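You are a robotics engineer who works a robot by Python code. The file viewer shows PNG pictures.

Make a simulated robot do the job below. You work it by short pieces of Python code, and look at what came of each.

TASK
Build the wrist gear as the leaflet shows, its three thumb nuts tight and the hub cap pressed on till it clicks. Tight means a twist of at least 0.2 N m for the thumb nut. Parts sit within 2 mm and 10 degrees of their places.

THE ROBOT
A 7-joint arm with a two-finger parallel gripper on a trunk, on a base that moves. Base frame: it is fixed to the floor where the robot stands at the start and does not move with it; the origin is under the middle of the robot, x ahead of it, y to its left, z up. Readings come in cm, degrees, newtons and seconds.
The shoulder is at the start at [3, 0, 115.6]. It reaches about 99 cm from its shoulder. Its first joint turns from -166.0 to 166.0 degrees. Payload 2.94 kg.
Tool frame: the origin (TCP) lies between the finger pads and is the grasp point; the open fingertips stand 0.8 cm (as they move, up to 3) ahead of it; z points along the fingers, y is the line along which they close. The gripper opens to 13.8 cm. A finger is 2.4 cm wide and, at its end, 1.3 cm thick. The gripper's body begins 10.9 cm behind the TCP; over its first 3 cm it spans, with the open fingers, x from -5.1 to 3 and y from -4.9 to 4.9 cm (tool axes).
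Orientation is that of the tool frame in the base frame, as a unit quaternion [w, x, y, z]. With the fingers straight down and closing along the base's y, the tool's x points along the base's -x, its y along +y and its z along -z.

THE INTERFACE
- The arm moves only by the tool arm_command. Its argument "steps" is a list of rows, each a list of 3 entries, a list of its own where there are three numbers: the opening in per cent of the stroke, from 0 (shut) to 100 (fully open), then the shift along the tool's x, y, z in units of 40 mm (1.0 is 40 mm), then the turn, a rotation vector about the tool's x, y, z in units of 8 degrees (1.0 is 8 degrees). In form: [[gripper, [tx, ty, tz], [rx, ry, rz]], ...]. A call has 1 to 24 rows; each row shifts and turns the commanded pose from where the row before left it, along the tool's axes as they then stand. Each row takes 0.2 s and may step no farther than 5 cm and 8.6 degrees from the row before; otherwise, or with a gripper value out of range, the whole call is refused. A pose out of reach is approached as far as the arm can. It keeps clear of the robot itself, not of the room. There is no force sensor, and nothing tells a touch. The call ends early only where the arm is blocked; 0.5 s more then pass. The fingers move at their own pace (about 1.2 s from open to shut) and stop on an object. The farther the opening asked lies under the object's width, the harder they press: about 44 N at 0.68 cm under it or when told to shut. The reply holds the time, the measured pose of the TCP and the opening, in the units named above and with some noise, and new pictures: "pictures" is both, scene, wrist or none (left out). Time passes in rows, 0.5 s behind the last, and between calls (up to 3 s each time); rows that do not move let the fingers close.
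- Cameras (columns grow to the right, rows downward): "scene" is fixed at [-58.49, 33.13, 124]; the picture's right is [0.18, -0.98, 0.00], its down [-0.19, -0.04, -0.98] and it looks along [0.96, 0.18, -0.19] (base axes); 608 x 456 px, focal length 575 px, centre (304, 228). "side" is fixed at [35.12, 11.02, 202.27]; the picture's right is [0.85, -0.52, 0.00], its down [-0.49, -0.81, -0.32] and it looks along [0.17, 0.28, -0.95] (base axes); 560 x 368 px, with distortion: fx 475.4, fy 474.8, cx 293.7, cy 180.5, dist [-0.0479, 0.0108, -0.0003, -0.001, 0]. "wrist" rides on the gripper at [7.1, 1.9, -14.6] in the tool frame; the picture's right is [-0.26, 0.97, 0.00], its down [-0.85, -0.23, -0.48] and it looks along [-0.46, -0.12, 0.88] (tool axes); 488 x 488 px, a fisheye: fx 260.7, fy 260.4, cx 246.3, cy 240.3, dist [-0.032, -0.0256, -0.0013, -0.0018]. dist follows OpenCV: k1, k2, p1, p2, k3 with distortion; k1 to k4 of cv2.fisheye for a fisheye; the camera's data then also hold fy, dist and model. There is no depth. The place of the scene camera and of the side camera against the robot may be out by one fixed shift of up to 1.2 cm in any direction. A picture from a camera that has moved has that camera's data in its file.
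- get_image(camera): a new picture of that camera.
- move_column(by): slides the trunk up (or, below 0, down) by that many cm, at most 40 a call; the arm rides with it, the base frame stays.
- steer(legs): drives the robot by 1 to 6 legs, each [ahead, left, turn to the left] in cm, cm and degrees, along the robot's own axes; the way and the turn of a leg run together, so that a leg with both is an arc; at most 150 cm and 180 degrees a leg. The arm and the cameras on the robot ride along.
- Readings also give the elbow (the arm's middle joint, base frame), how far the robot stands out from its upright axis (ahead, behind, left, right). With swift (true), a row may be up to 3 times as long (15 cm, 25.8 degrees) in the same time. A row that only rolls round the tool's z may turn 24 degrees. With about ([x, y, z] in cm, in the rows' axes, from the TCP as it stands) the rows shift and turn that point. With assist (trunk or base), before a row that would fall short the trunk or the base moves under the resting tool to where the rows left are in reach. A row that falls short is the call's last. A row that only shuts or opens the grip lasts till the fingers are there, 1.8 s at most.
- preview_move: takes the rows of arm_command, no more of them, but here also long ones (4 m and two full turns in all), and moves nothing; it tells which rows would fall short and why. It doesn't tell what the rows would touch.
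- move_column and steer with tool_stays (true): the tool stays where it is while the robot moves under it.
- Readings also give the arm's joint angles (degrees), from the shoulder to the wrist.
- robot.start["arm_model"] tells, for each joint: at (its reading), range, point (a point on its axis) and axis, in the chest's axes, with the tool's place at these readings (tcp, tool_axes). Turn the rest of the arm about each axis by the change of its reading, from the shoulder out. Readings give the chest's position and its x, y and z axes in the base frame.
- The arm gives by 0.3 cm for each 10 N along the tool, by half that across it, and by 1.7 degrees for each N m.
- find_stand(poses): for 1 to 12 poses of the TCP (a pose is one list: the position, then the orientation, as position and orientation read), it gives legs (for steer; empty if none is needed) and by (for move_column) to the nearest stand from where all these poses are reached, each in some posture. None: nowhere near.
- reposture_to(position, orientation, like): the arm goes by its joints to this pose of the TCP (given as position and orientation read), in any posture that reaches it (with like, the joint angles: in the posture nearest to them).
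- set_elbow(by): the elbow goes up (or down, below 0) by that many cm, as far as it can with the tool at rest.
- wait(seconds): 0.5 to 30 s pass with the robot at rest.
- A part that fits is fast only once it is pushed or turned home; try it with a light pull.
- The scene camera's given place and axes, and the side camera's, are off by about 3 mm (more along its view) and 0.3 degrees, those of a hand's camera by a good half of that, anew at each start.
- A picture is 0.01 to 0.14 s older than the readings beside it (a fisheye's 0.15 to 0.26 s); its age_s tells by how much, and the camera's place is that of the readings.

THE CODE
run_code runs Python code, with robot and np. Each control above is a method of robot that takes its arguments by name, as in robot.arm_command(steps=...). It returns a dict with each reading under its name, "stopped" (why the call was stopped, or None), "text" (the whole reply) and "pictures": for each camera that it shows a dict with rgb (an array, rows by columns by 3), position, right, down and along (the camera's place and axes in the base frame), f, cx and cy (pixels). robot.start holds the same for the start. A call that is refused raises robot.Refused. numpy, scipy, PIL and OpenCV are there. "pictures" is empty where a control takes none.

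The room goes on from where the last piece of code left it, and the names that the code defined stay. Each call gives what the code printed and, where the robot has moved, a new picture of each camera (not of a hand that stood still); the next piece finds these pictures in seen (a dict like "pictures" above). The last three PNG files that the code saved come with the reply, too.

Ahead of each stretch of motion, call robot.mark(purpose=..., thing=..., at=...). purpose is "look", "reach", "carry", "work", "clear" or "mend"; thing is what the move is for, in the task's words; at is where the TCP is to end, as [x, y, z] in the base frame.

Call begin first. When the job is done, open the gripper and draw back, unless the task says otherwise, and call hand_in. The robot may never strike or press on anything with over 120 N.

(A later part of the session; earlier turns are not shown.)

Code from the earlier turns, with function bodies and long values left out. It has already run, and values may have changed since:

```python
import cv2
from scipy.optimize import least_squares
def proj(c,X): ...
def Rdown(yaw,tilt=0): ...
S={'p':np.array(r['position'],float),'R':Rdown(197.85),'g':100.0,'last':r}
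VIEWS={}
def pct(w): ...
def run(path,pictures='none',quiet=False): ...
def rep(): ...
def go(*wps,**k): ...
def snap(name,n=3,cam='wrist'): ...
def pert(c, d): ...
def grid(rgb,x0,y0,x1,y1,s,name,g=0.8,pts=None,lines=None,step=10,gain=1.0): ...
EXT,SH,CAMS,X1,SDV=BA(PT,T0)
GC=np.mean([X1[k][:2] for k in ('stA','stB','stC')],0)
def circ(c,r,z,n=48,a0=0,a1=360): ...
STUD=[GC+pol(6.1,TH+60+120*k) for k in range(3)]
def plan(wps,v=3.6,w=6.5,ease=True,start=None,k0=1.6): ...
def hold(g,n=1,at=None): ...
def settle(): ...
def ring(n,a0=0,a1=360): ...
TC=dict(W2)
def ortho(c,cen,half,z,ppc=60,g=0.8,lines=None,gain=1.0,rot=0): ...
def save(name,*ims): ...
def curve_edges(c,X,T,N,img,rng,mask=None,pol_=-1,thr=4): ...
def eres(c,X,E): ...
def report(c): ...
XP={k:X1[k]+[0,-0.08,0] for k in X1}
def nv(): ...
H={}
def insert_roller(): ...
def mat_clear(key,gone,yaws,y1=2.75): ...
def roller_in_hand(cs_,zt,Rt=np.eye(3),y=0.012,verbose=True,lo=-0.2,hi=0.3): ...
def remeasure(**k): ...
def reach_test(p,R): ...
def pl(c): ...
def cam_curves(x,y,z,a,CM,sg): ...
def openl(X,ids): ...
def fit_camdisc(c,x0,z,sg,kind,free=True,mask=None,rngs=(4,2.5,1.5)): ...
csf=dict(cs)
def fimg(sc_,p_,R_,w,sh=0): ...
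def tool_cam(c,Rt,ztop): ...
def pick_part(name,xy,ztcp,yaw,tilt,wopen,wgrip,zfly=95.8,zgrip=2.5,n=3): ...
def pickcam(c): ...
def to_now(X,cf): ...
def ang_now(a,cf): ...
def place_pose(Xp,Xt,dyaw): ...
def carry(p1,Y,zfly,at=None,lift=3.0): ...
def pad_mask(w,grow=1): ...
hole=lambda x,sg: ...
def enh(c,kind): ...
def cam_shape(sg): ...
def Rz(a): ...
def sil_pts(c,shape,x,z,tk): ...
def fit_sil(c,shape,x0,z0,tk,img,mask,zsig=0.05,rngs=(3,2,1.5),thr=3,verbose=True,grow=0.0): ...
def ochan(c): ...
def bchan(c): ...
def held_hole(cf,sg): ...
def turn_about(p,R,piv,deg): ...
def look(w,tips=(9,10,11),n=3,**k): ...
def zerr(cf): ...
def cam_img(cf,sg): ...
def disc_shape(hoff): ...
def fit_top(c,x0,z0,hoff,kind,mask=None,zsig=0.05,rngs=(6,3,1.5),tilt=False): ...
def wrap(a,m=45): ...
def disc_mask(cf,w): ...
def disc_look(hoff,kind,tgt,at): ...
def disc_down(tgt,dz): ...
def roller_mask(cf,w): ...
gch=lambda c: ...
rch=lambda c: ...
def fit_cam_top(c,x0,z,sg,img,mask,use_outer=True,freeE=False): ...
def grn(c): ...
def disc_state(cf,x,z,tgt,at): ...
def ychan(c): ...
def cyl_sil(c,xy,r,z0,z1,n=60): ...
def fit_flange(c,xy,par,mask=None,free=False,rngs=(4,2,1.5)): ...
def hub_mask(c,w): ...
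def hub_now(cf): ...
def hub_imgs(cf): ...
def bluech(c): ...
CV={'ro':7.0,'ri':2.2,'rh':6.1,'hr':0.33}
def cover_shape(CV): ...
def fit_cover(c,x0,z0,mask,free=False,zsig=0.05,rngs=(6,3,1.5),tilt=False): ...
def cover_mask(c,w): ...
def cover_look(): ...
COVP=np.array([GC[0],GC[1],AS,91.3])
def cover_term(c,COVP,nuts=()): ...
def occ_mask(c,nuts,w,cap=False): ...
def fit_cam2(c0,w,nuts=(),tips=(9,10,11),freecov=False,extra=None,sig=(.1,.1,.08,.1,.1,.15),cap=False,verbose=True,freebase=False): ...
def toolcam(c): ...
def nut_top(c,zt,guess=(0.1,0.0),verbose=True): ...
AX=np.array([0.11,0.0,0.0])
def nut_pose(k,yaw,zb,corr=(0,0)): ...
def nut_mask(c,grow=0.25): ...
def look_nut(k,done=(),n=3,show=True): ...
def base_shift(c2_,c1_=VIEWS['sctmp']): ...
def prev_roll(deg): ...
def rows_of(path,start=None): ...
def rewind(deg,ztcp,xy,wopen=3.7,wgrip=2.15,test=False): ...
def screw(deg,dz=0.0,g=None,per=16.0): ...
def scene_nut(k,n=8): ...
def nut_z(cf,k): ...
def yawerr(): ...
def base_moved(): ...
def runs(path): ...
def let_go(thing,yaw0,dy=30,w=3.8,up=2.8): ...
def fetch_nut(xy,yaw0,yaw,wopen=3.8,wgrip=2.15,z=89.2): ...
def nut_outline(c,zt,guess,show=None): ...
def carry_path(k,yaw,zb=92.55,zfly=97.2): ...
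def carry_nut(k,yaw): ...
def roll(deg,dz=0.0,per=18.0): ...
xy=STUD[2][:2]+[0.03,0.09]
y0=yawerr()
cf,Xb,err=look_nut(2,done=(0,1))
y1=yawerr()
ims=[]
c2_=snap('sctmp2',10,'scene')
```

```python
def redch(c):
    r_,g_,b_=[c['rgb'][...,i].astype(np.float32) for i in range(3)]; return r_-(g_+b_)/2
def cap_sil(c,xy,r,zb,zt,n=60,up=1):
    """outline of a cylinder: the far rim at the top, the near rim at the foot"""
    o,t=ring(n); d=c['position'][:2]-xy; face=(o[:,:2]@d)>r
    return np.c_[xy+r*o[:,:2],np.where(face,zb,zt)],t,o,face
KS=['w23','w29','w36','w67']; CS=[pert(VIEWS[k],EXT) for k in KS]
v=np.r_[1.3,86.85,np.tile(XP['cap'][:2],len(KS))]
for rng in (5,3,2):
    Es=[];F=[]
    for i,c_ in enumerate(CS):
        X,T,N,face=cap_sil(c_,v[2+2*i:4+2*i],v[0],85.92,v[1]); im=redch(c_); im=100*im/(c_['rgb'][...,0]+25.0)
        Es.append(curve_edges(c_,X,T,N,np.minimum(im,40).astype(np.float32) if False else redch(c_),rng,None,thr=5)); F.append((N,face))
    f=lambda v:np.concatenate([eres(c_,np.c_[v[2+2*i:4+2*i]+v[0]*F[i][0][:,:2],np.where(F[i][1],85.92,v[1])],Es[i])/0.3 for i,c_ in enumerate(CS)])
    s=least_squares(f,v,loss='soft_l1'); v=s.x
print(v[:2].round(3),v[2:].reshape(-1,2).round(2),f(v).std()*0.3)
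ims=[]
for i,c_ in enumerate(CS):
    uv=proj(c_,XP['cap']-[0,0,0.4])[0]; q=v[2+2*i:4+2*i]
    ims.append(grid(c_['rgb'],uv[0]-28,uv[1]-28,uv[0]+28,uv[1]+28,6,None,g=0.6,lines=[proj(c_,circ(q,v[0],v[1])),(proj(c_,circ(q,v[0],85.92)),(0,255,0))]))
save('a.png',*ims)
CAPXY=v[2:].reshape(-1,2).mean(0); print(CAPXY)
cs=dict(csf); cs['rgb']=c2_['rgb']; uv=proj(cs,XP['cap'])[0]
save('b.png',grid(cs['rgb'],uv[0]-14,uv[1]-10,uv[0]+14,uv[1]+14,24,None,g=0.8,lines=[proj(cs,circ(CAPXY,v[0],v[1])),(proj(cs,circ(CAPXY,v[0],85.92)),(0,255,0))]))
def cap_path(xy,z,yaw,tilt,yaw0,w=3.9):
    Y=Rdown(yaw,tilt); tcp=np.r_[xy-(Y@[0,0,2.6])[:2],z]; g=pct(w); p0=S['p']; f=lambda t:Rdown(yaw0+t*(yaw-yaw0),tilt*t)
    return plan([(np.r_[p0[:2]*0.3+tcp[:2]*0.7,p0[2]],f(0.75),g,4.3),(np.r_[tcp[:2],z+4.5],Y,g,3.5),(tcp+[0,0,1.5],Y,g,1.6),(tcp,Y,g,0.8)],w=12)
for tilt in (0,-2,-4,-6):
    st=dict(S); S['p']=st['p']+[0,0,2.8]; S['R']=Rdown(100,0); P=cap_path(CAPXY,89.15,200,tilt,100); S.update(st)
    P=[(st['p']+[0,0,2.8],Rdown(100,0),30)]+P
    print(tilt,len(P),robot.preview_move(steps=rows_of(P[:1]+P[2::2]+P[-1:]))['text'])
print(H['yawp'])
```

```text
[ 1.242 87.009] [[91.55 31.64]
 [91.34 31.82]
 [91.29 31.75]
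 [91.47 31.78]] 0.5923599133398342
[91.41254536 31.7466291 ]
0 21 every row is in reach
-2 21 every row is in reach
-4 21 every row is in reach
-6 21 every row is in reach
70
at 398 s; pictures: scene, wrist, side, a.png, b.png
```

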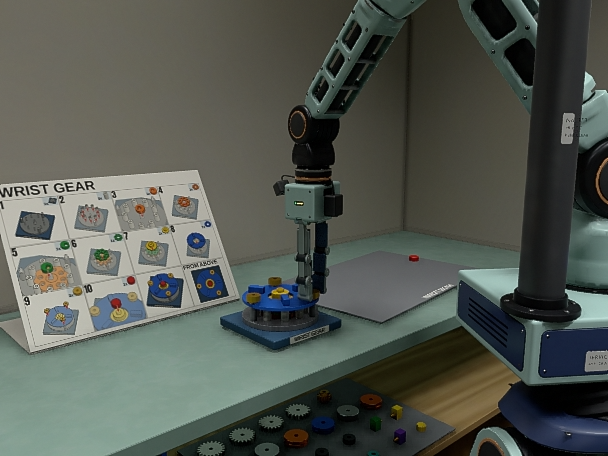

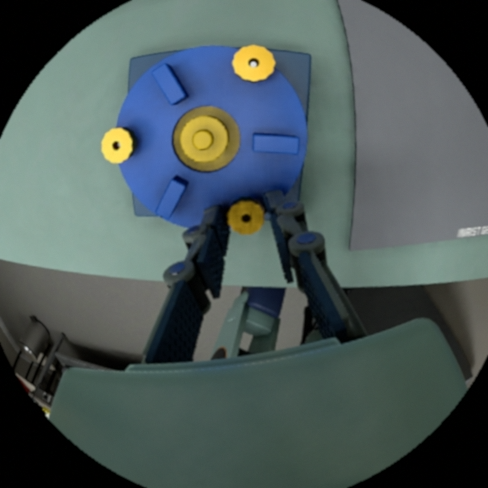

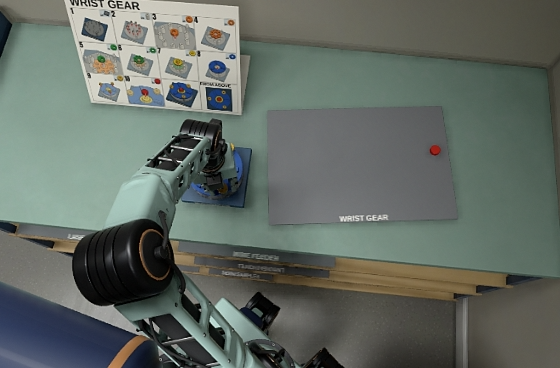

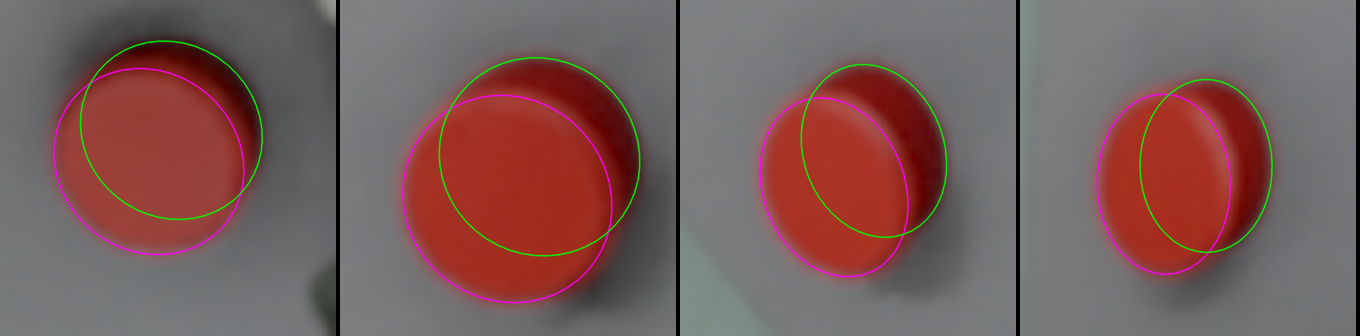

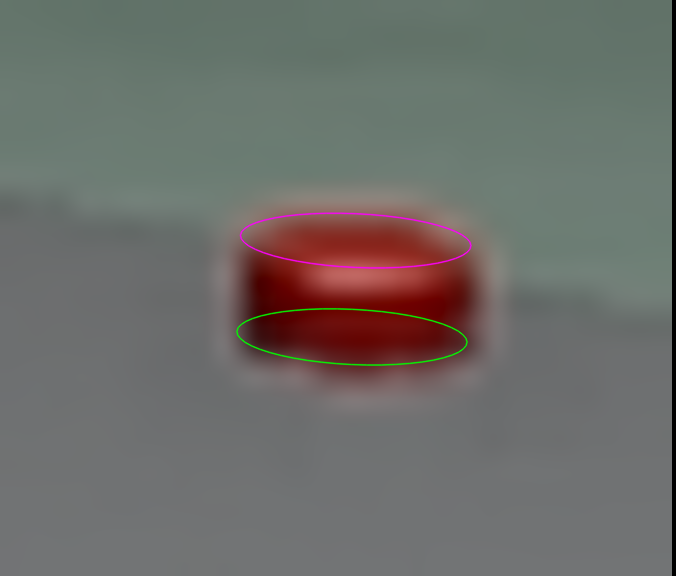

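```python
print(CV)
runs(plan([(S['p']+[0,0,2.8],Rdown(90,0),S['g'],1.4)],w=13))
P=cap_path(np.array([91.33,31.70]),89.12,180,0,90)
t=robot.preview_move(steps=rows_of(P))['text']; print(len(P),t)
assert 'every row' in t
robot.mark(purpose='reach',thing='hub cap',at=[float(v) for v in P[-1][0]])
runs(P); rep(); settle()
c=snap(nv(),3); ca=pert(c,EXT); p_,R_=report(ca)
L=[proj(ca,circ(CAPXY,1.28,87.05)),(proj(ca,circ(CAPXY,1.28,85.92)),(0,255,0))]
save('a.png',grid(c['rgb'],197,168,297,268,7,None,g=0.6),grid(c['rgb'],197,168,297,268,7,None,g=0.6,lines=L))
```

```text
{'ro': np.float64(6.971188790470661), 'ri': np.float64(2.3663422323909096), 'rh': np.float64(6.068233663125835), 'hr': np.float64(0.29601819166600124)}
20 every row is in reach
t 403.6 cmd [91.33 31.7  89.12] err [ 0.34  0.6  -0.26] rot [-0.23  0.11  0.57] w 3.82 J [-5.2, 78.5, -14.9, 23.3, 14.7, 79.2, 16.6] chest [22.41, 7.14, 115.54]
 true tcp [91.688 32.369 89.1  ] -cmd [ 0.358  0.669 -0.02 ] rot [-0.16  0.14  0.55]
at 404 s; pictures: scene, wrist, side, a.png
```

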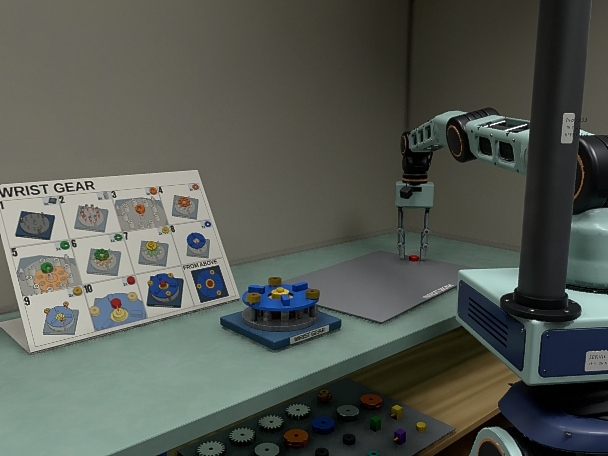

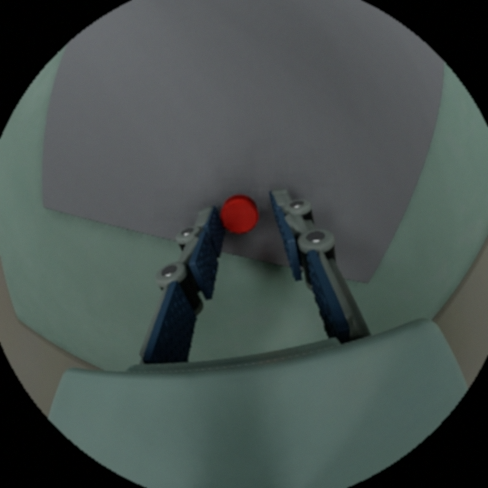

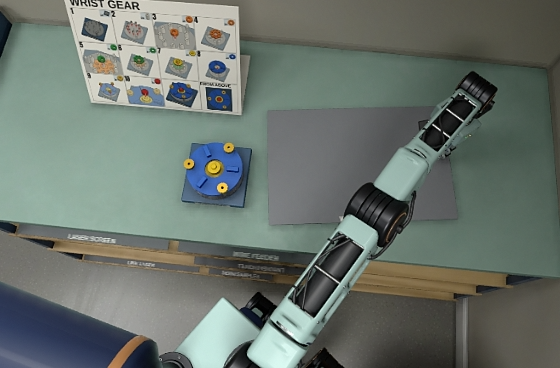

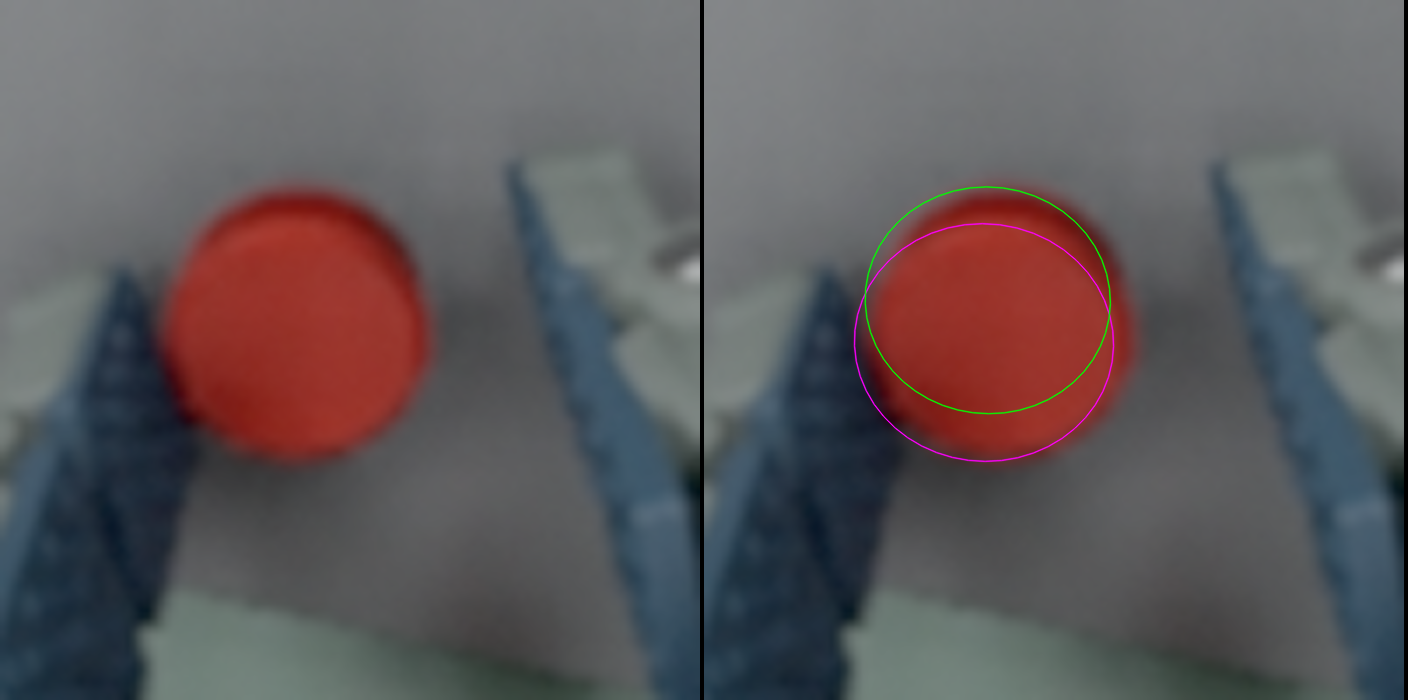

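```python
def cap_tool(c,zb,guess,r=None,hgt=1.1,verbose=True,mask=None):
    """the cap's axis in the tool frame, its underside at tool z=zb"""
    t=toolcam(c); img=redch(c); v=np.r_[guess,1.28]
    o,tg=ring(72); d=TC['position'][:2]/np.linalg.norm(TC['position'][:2]); cs=o[:,:2]@d
    keep=(cs<0.0)|(cs>0.4); o,tg,cs=o[keep],tg[keep],cs[keep]
    cur=lambda v:np.c_[v[:2]+v[2]*o[:,:2],np.where(cs>0.2,zb,zb-hgt)]
    for rng in (5,3,2):
        E_=curve_edges(t,cur(v),tg,o,img,rng,mask,thr=5)
        s=least_squares(lambda v:eres(t,cur(v),E_)/0.3,v,loss='soft_l1'); v=s.x
    if verbose: print(' cap',v.round(3),len(E_[0]),eres(t,cur(v),E_).std().round(2))
    return v,E_
v,E_=cap_tool(c,3.08,(0.3,-0.4))
d=S['R']@np.r_[v[:2]-AX[:2],0]; print(d)
p1=S['p']+0.9*d+[0,0,0.07]
run([(p1,S['R'],S['g'])]*2+[(p1,S['R'],pct(1.85))]*2); settle(); rep()
c=snap(nv(),4); ca=pert(c,EXT); p_,R_=report(ca)
zz=(p_[2]+S['p'][2]+S['last']['position'][2])/3; print(zz)
v,E_=cap_tool(c,zz-85.92,(0.1,0))
t=toolcam(c)
save('a.png',grid(c['rgb'],217,185,277,245,12,None,g=0.6,pts=E_[1],lines=[proj(t,circ(v,v[2],zz-85.92)),proj(t,circ(v,v[2],zz-87.02))]))
c2_=snap('sctmp2',8,'scene'); save('b.png',grid(c2_['rgb'],394,235,434,272,18,None,g=0.8))
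```

```text
cap [ 0.27  -0.447  1.246] 62 0.45
[-0.1595849  -0.44653426  0.        ]
t 405.8 cmd [91.19 31.3  89.19] err [ 0.26  0.52 -0.15] rot [-0.23  0.11  0.69] w 2.57 J [-5.4, 76.3, -14.8, 27.8, 14.7, 77.1, 15.7] chest [22.4, 7.14, 115.54]
t 406.3 cmd [91.19 31.3  89.19] err [ 0.26  0.52 -0.15] rot [-0.23  0.11  0.69] w 2.57 J [-5.4, 76.3, -14.8, 27.8, 14.7, 77.1, 15.7] chest [22.4, 7.14, 115.54]
 true tcp [91.411 31.842 89.055] -cmd [ 0.225  0.544 -0.135] rot [-0.24  0.21  0.57]
89.09489406768076
 cap [ 0.065 -0.002  1.249] 63 0.55
at 406 s; pictures: scene, wrist, side, a.png, b.png
```

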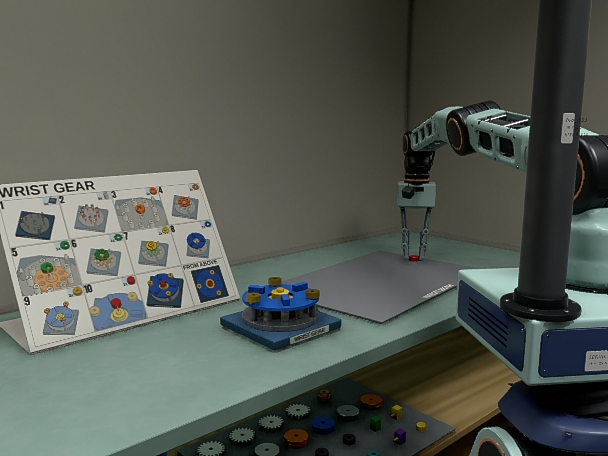

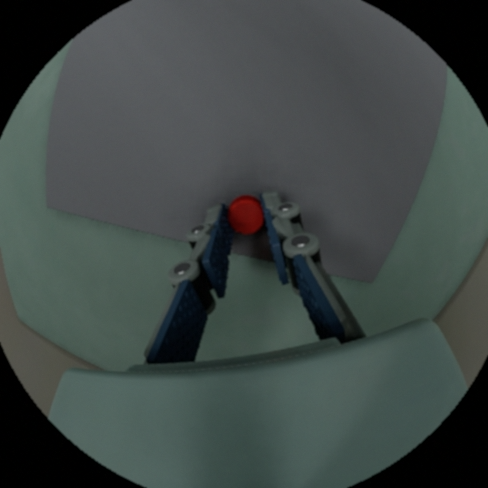

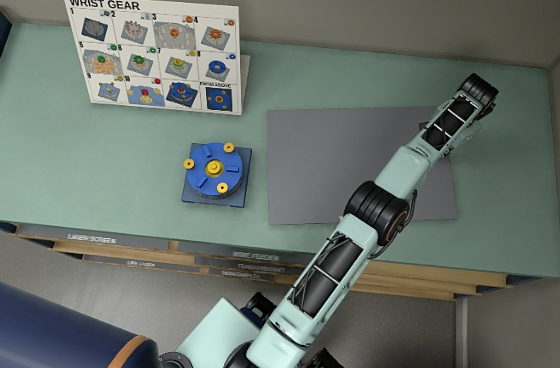

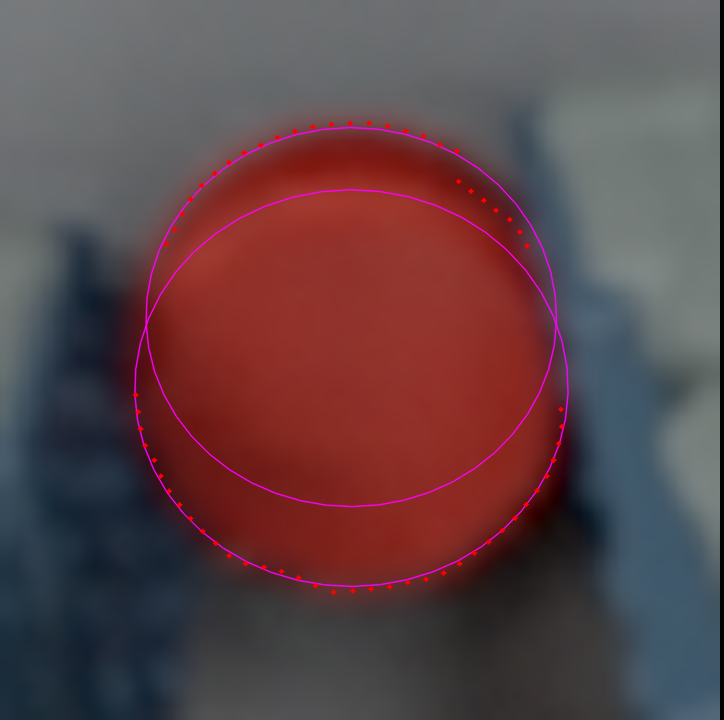

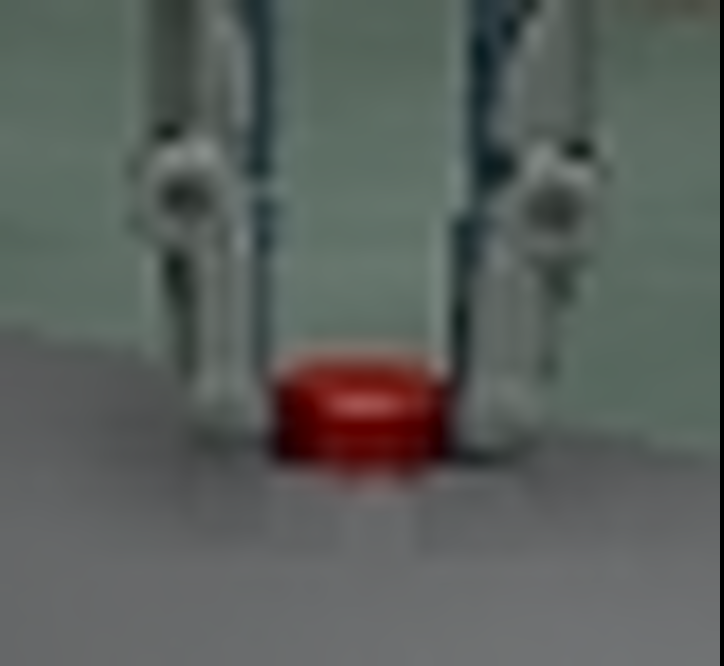

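```python
H.clear(); H.update(name='hub cap',dzb=zz-85.92,h=np.array([0.055,0.0,0]),pick=c)
ims=[]; res=[]
for k in [k for k in list(VIEWS)[-16:] if k[0]=='w' and k!='wtmp']:
    v_=VIEWS[k]
    if np.linalg.norm(v_['cmd'][0][:2]-STUD[2][:2])<0.5:
        f_=fit_cam2(pert(v_,EXT),2.6,nuts=(0,1,2),verbose=False)
        o,tg=ring(48); q=np.r_[GC,1.57]
        for rng in (3,2):
            X=lambda q:np.c_[q[:2]+q[2]*o[:,:2],np.full(48,91.98)]
            E_=curve_edges(f_,X(q),tg,o,v_['rgb'][...,0].astype(np.float32),rng,None,thr=3)
            q=least_squares(lambda q:eres(f_,X(q),E_)/0.3,q,loss='soft_l1').x
        print(k,(q[:2]-GC).round(3),q[2].round(3),len(E_[0])); res.append(q[:2])
        ims.append(ortho(f_,GC,2.5,92.5,ppc=56,lines=[circ(GC,0.62,92.5)]))
save('a.png',*ims[:5])
PEG=np.mean(res,0); print(PEG-GC)
```

```text
w96 [0.036 0.018] 1.563 48
w97 [0.032 0.008] 1.566 48
w98 [0.013 0.02 ] 1.575 48
w99 [0.025 0.014] 1.576 48
w100 [0.069 0.002] 1.565 48
[0.03527196 0.01254641]
at 406 s; pictures: a.png
```

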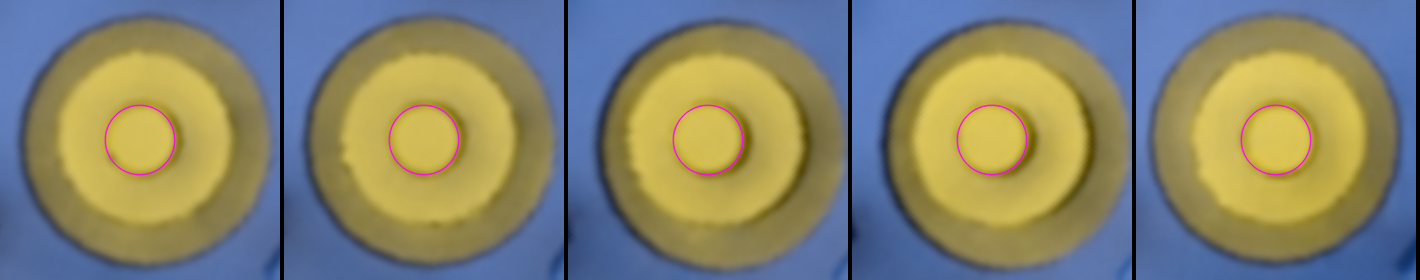

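```python
PEG=GC+[0.02,0.01]; H['corr']=np.array([0.06,0.05]); YC=232.7
def cap_pose(zb):
    Y=Rdown(YC,0); return np.r_[PEG-(Y@(H['h']-AX))[:2]+H['corr'],zb+H['dzb']],Y
p1,Y=cap_pose(92.95)
carry(p1,Y,97.0,at=cap_pose(91.98)[0])
def cap_mask():
    m=np.zeros((488,488),np.uint8); P=np.r_[circ(H['h'],1.55,H['dzb']),circ(H['h'],1.55,H['dzb']-1.3)]
    cv2.fillConvexPoly(m,cv2.convexHull(proj(TC,P).astype(np.int32)),1); return m>0
def look_cap(n=4):
    c=snap(nv(),n); w=S['last']['gripper_width']
    cf=fit_cam2(pert(c,EXT),w,nuts=(0,1,2),extra=cap_mask(),cap=True); p_,R_=report(cf)
    v,E_=cap_tool(c,H['dzb'],H['h'][:2])
    Xb=p_+R_@np.r_[H['h'][:2],H['dzb']]; err=Xb[:2]-PEG; print(' cap underside',Xb.round(3),'off peg',err.round(3))
    L=[proj(cf,circ(COVP[:2],7.0,91.37,96)),proj(cf,circ(PEG,1.57,91.98))]+[proj(cf,circ(STUD[j],0.27,92.77)) for j in range(3)]
    save('a.png',grid(c['rgb'],120,90,380,350,4,None,g=0.7,lines=L,pts=E_[1]))
    return cf,Xb,err
def scene_cap(n=8):
    c2_=snap(nv(),n,'scene'); cs=dict(csf); cs['rgb']=c2_['rgb']; uv=proj(cs,np.r_[PEG,92.6])[0]
    L=[(proj(cs,circ(PEG,1.3,91.98)),(255,0,255)),(proj(cs,circ(PEG,1.25,91.98+1.09)),(0,255,0))]
    save('b.png',grid(cs['rgb'],uv[0]-25,uv[1]-20,uv[0]+25,uv[1]+20,14,None,g=0.7),grid(cs['rgb'],uv[0]-25,uv[1]-20,uv[0]+25,uv[1]+20,14,None,g=0.7,lines=L))
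cf,Xb,err=look_cap(); scene_cap()
```

```text
t 411.3 cmd [39.16 55.66 96.12] err [0.18 0.25 0.13] rot [0.05 0.15 0.17] w 2.57 J [-58.3, 31.4, -3.6, 101.1, 2.8, 47.4, 18.3] chest [22.25, 7.09, 115.5]
 fit d [ 0.05 -0.05  0.01  0.05 -0.05 -0.08] cov [-0.     0.001 -0.   ] 71 0.16 sq 46 0.17 tips 0 
 true tcp [39.315 55.803 96.233] -cmd [0.15  0.143 0.108] rot [0.28 0.07 0.29]
 cap [-0.092 -0.025  1.141] 61 0.55
 cap underside [39.278 55.774 93.058] off peg [0.14 0.12]
at 411 s; pictures: scene, wrist, side, a.png, b.png
```

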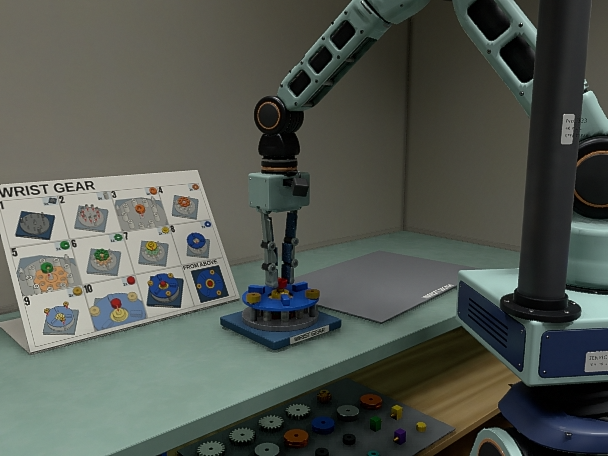

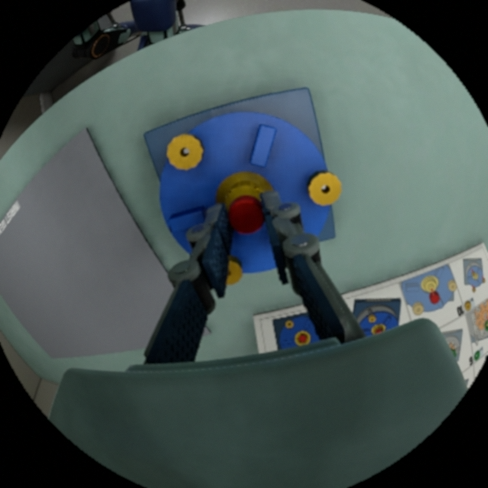

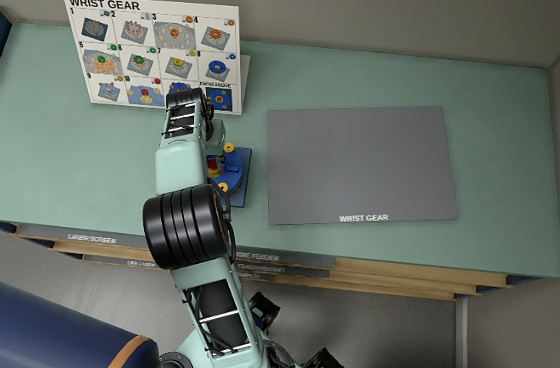

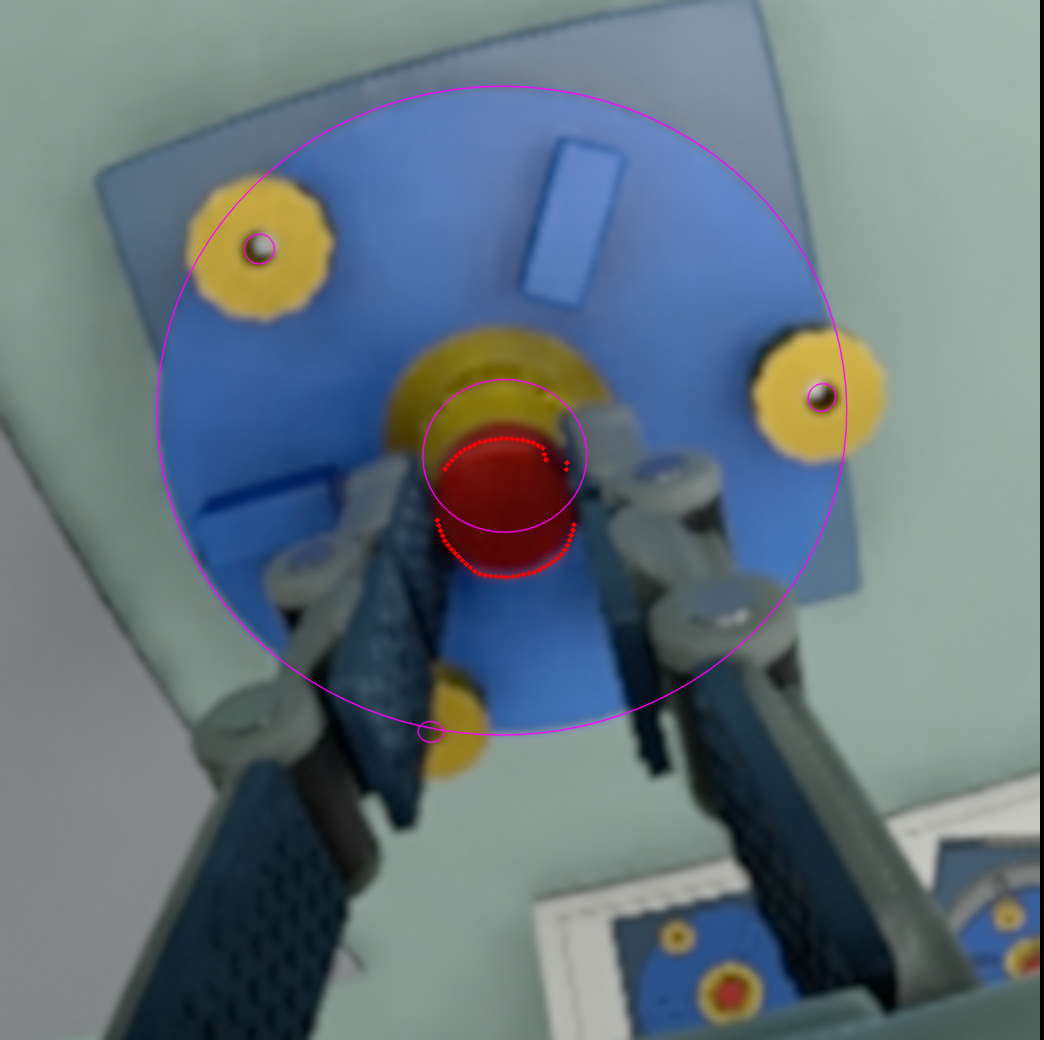

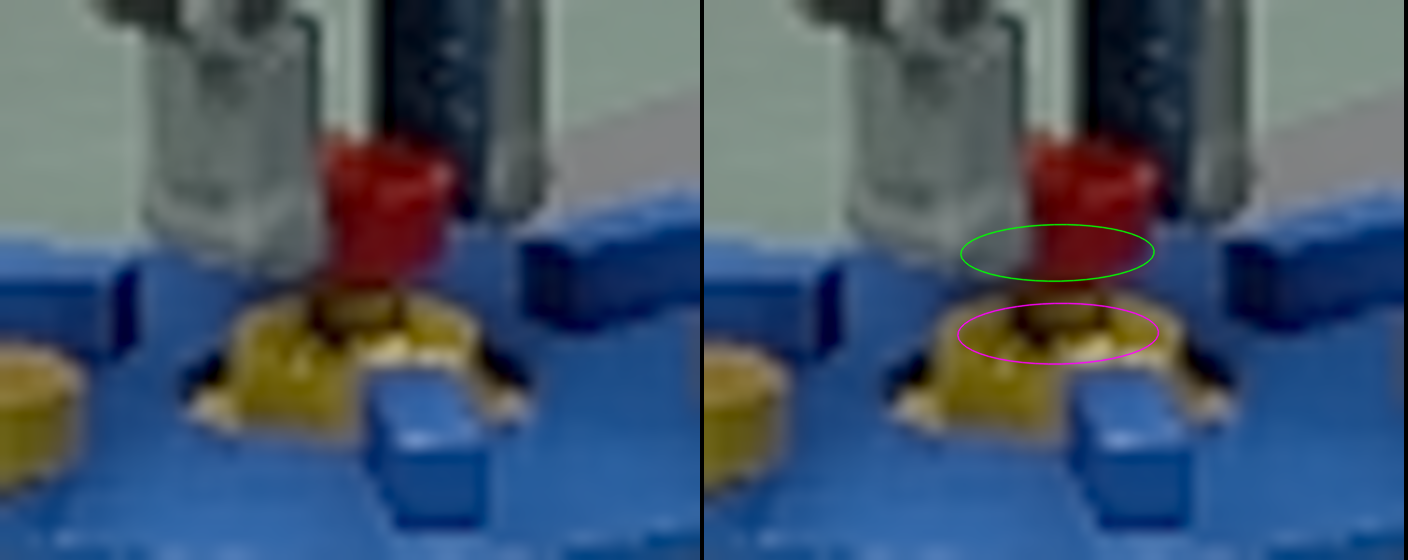

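```python
H['corr']=H['corr']-0.85*err
p1,Y=cap_pose(92.0)
go((np.r_[p1[:2],S['p'][2]-0.2],Y,S['g'],0.3),(p1,Y,S['g'],0.3),quiet=True); settle(); rep()
cf,Xb,err=look_cap(); scene_cap()
t=toolcam(cf); L=[proj(t,circ((0.065,0),1.25,H['dzb'])),proj(t,circ((0.065,0),1.25,H['dzb']-1.1))]
save('c.png',*[grid(v_['rgb'],217,185,277,245,8,None,g=0.6,lines=L) for v_ in (H['pick'],cf)])
```

```text
t 413.0 cmd [39.05 55.56 95.17] err [0.2  0.11 0.23] rot [0.05 0.15 0.17] w 2.57 J [-58.4, 32.0, -3.5, 101.9, 2.8, 46.1, 18.3] chest [22.25, 7.08, 115.5]
 fit d [ 0.1  -0.01 -0.01  0.06 -0.01 -0.03] cov [-0.001  0.001 -0.   ] 67 0.15 sq 45 0.18 tips 0 
 true tcp [39.185 55.607 95.37 ] -cmd [0.139 0.05  0.195] rot [ 0.26 -0.01  0.25]
 cap [-0.104 -0.015  1.15 ] 59 0.69
 cap underside [39.153 55.577 92.195] off peg [ 0.015 -0.076]
at 413 s; pictures: scene, wrist, side, a.png, b.png, c.png
```

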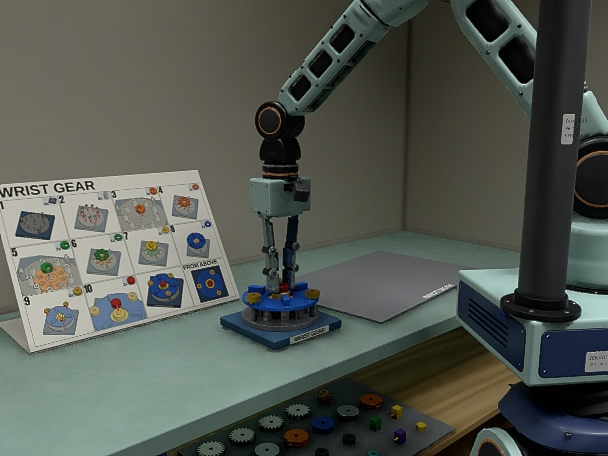

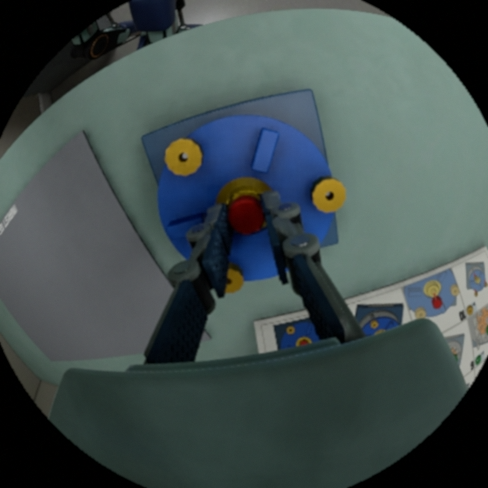

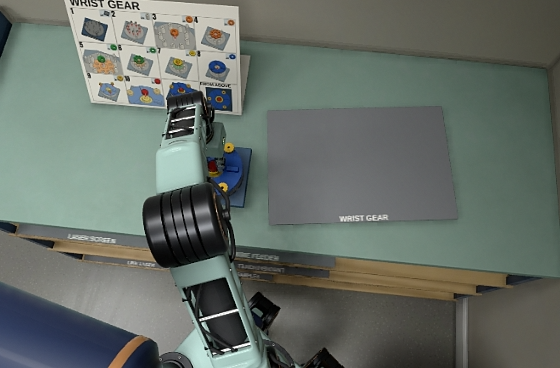

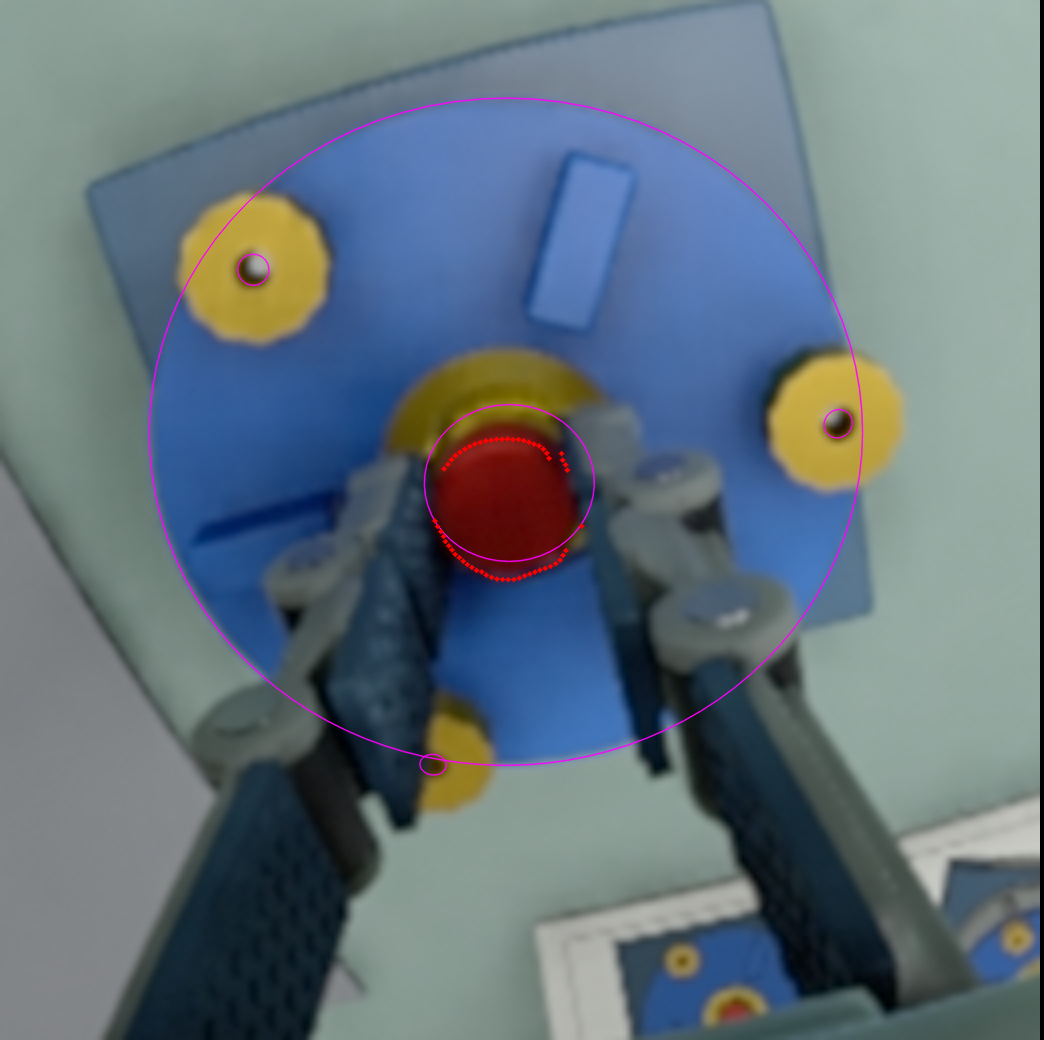

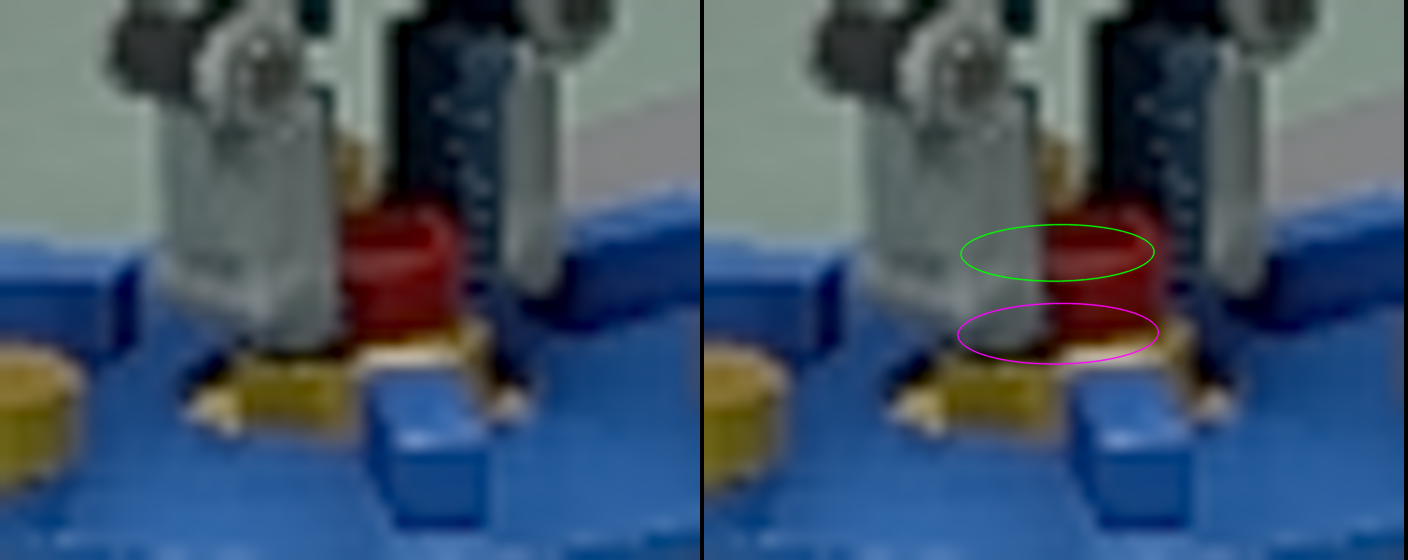

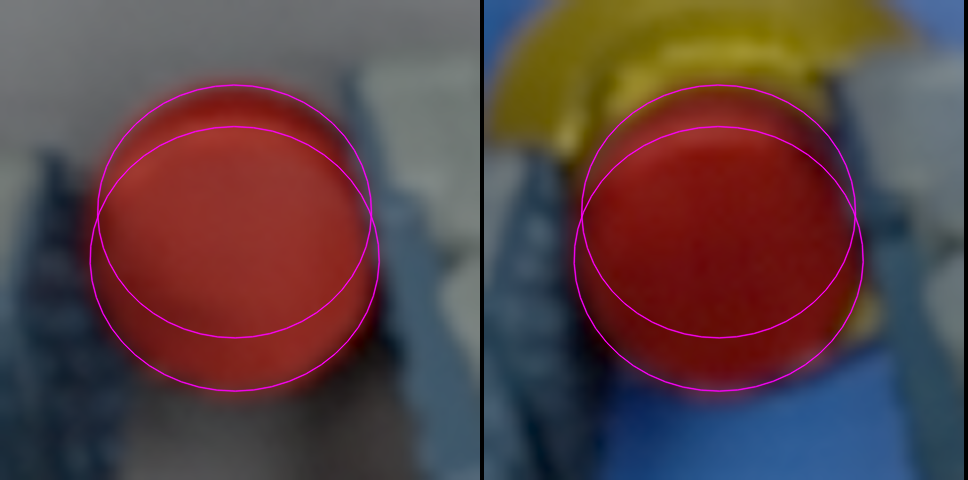

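```python
H['corr']=H['corr']-0.7*err
robot.mark(purpose='work',thing='hub cap',at=[float(v) for v in cap_pose(91.98)[0]])
p1,Y=cap_pose(91.3)
go((p1,Y,S['g'],0.25),quiet=True); rep(); settle(); rep()
cf,Xb,err=look_cap(); scene_cap()
save('c.png',*[grid(v_['rgb'],217,185,277,245,8,None,g=0.6,lines=L) for v_ in (H['pick'],cf)])
```

```text
t 414.1 cmd [39.04 55.61 94.47] err [0.06 0.12 0.78] rot [0.36 0.05 0.28] w 2.57 J [-58.5, 32.2, -3.5, 101.8, 2.7, 45.8, 18.5] chest [22.25, 6.99, 115.56]
t 414.6 cmd [39.04 55.61 94.47] err [0.06 0.12 0.78] rot [0.36 0.05 0.28] w 2.57 J [-58.5, 32.2, -3.5, 101.8, 2.7, 45.8, 18.5] chest [22.25, 7.0, 115.55]
 fit d [ 0.15 -0.04  0.    0.07 -0.03 -0.05] cov [-0.001  0.001 -0.   ] 67 0.17 sq 45 0.2 tips 0 
 true tcp [39.183 55.632 95.254] -cmd [0.147 0.022 0.78 ] rot [ 0.38 -0.1   0.21]
 cap [-0.098 -0.036  1.144] 60 0.66
 cap underside [39.156 55.61  92.079] off peg [ 0.018 -0.044]
at 415 s; pictures: scene, wrist, side, a.png, b.png, c.png
```

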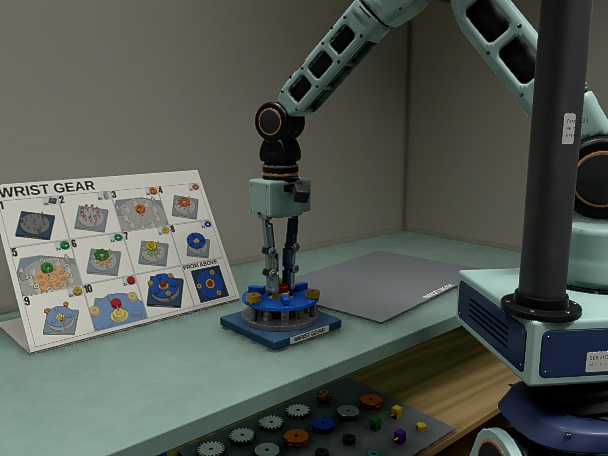

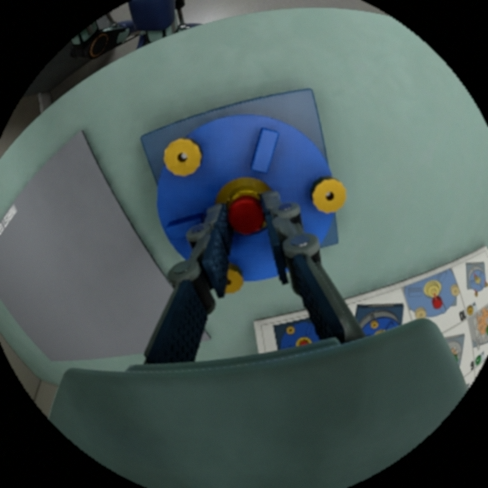

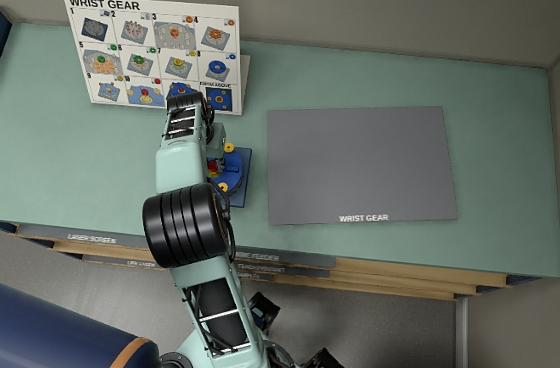

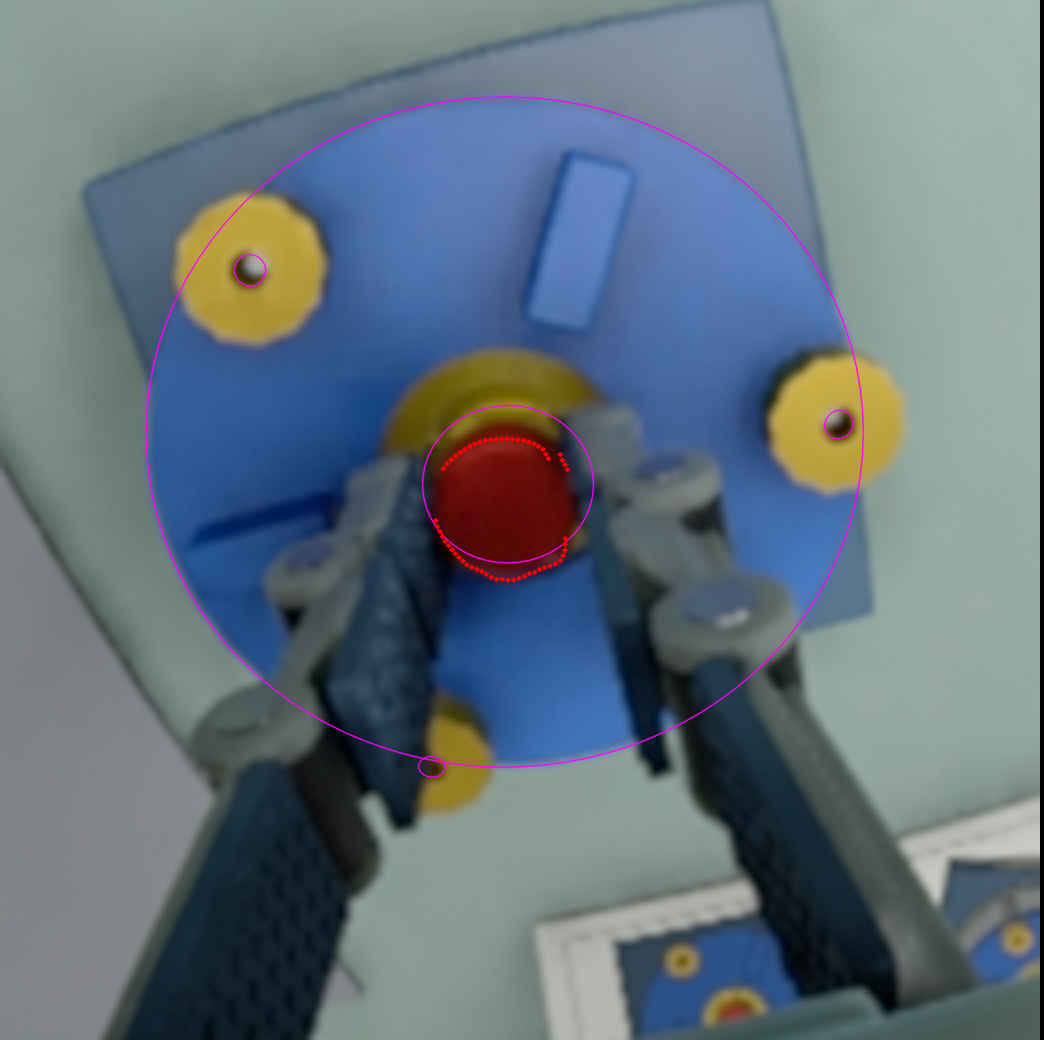

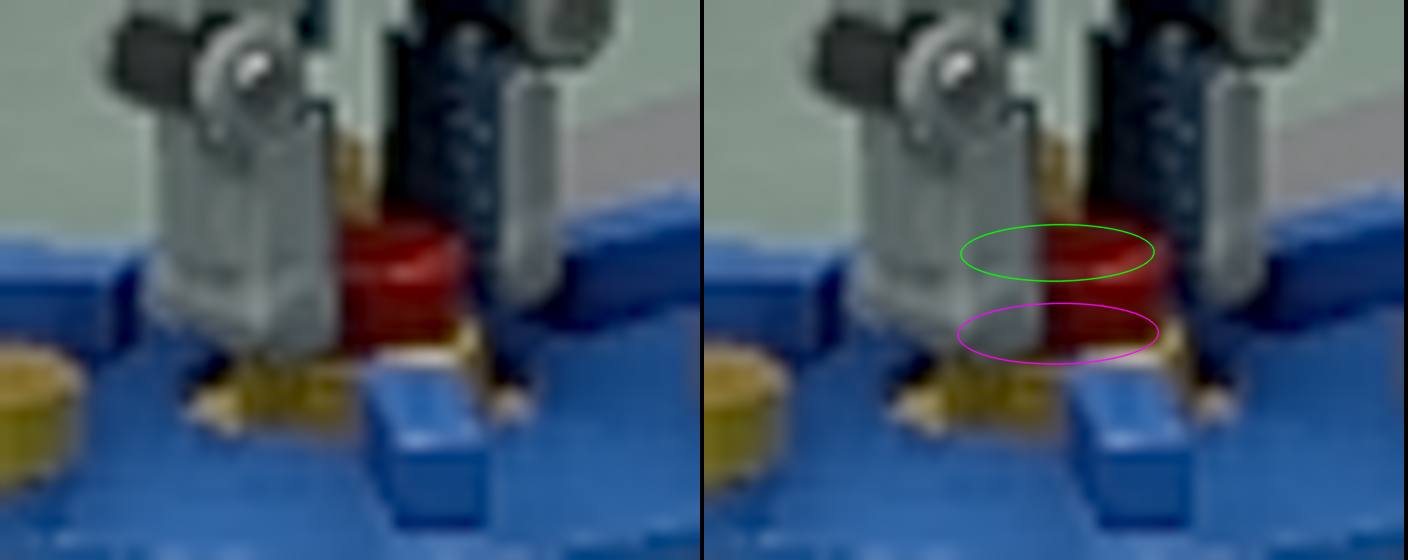

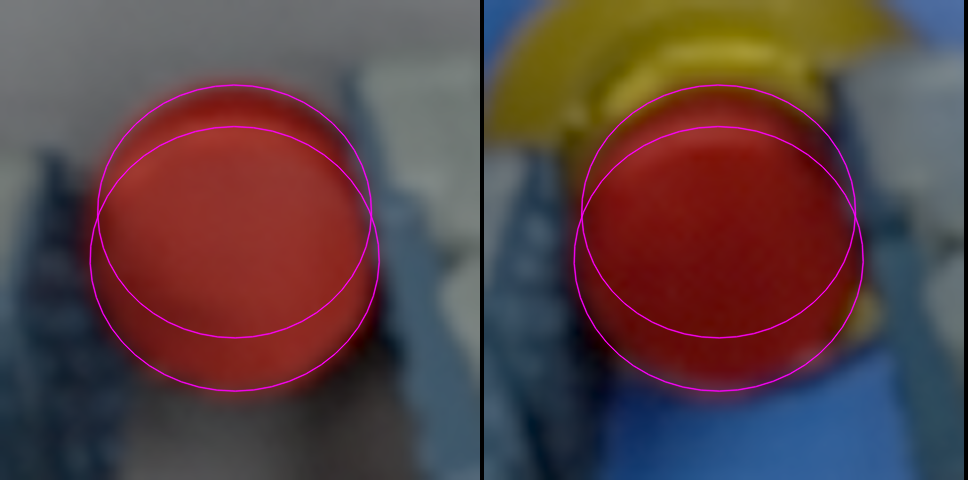

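```python
p1,Y=cap_pose(90.75)
go((p1,Y,S['g'],0.25),quiet=True); rep(); settle(); rep()
cf,Xb,err=look_cap(); scene_cap()
save('c.png',*[grid(v_['rgb'],217,185,277,245,8,None,g=0.6,lines=L) for v_ in (H['pick'],cf)])
```

```text
t 415.5 cmd [39.04 55.61 93.92] err [0.07 0.12 1.32] rot [ 0.46 -0.16  0.28] w 2.57 J [-58.4, 32.4, -3.4, 101.7, 2.7, 45.6, 18.5] chest [22.27, 6.93, 115.47]
t 416.0 cmd [39.04 55.61 93.92] err [0.06 0.13 1.31] rot [ 0.46 -0.16  0.28] w 2.57 J [-58.5, 32.3, -3.5, 101.8, 2.6, 45.6, 18.5] chest [22.28, 6.95, 115.45]
 fit d [ 0.09  0.05 -0.05  0.13 -0.05 -0.06] cov [-0.     0.001 -0.   ] 67 0.15 sq 45 0.19 tips 0 
 true tcp [39.19  55.642 95.232] -cmd [0.155 0.031 1.307] rot [ 0.54 -0.14  0.29]
 cap [-0.108 -0.049  1.14 ] 63 0.6
 cap underside [39.165 55.628 92.057] off peg [ 0.027 -0.026]
at 416 s; pictures: scene, wrist, side, a.png, b.png, c.png
```

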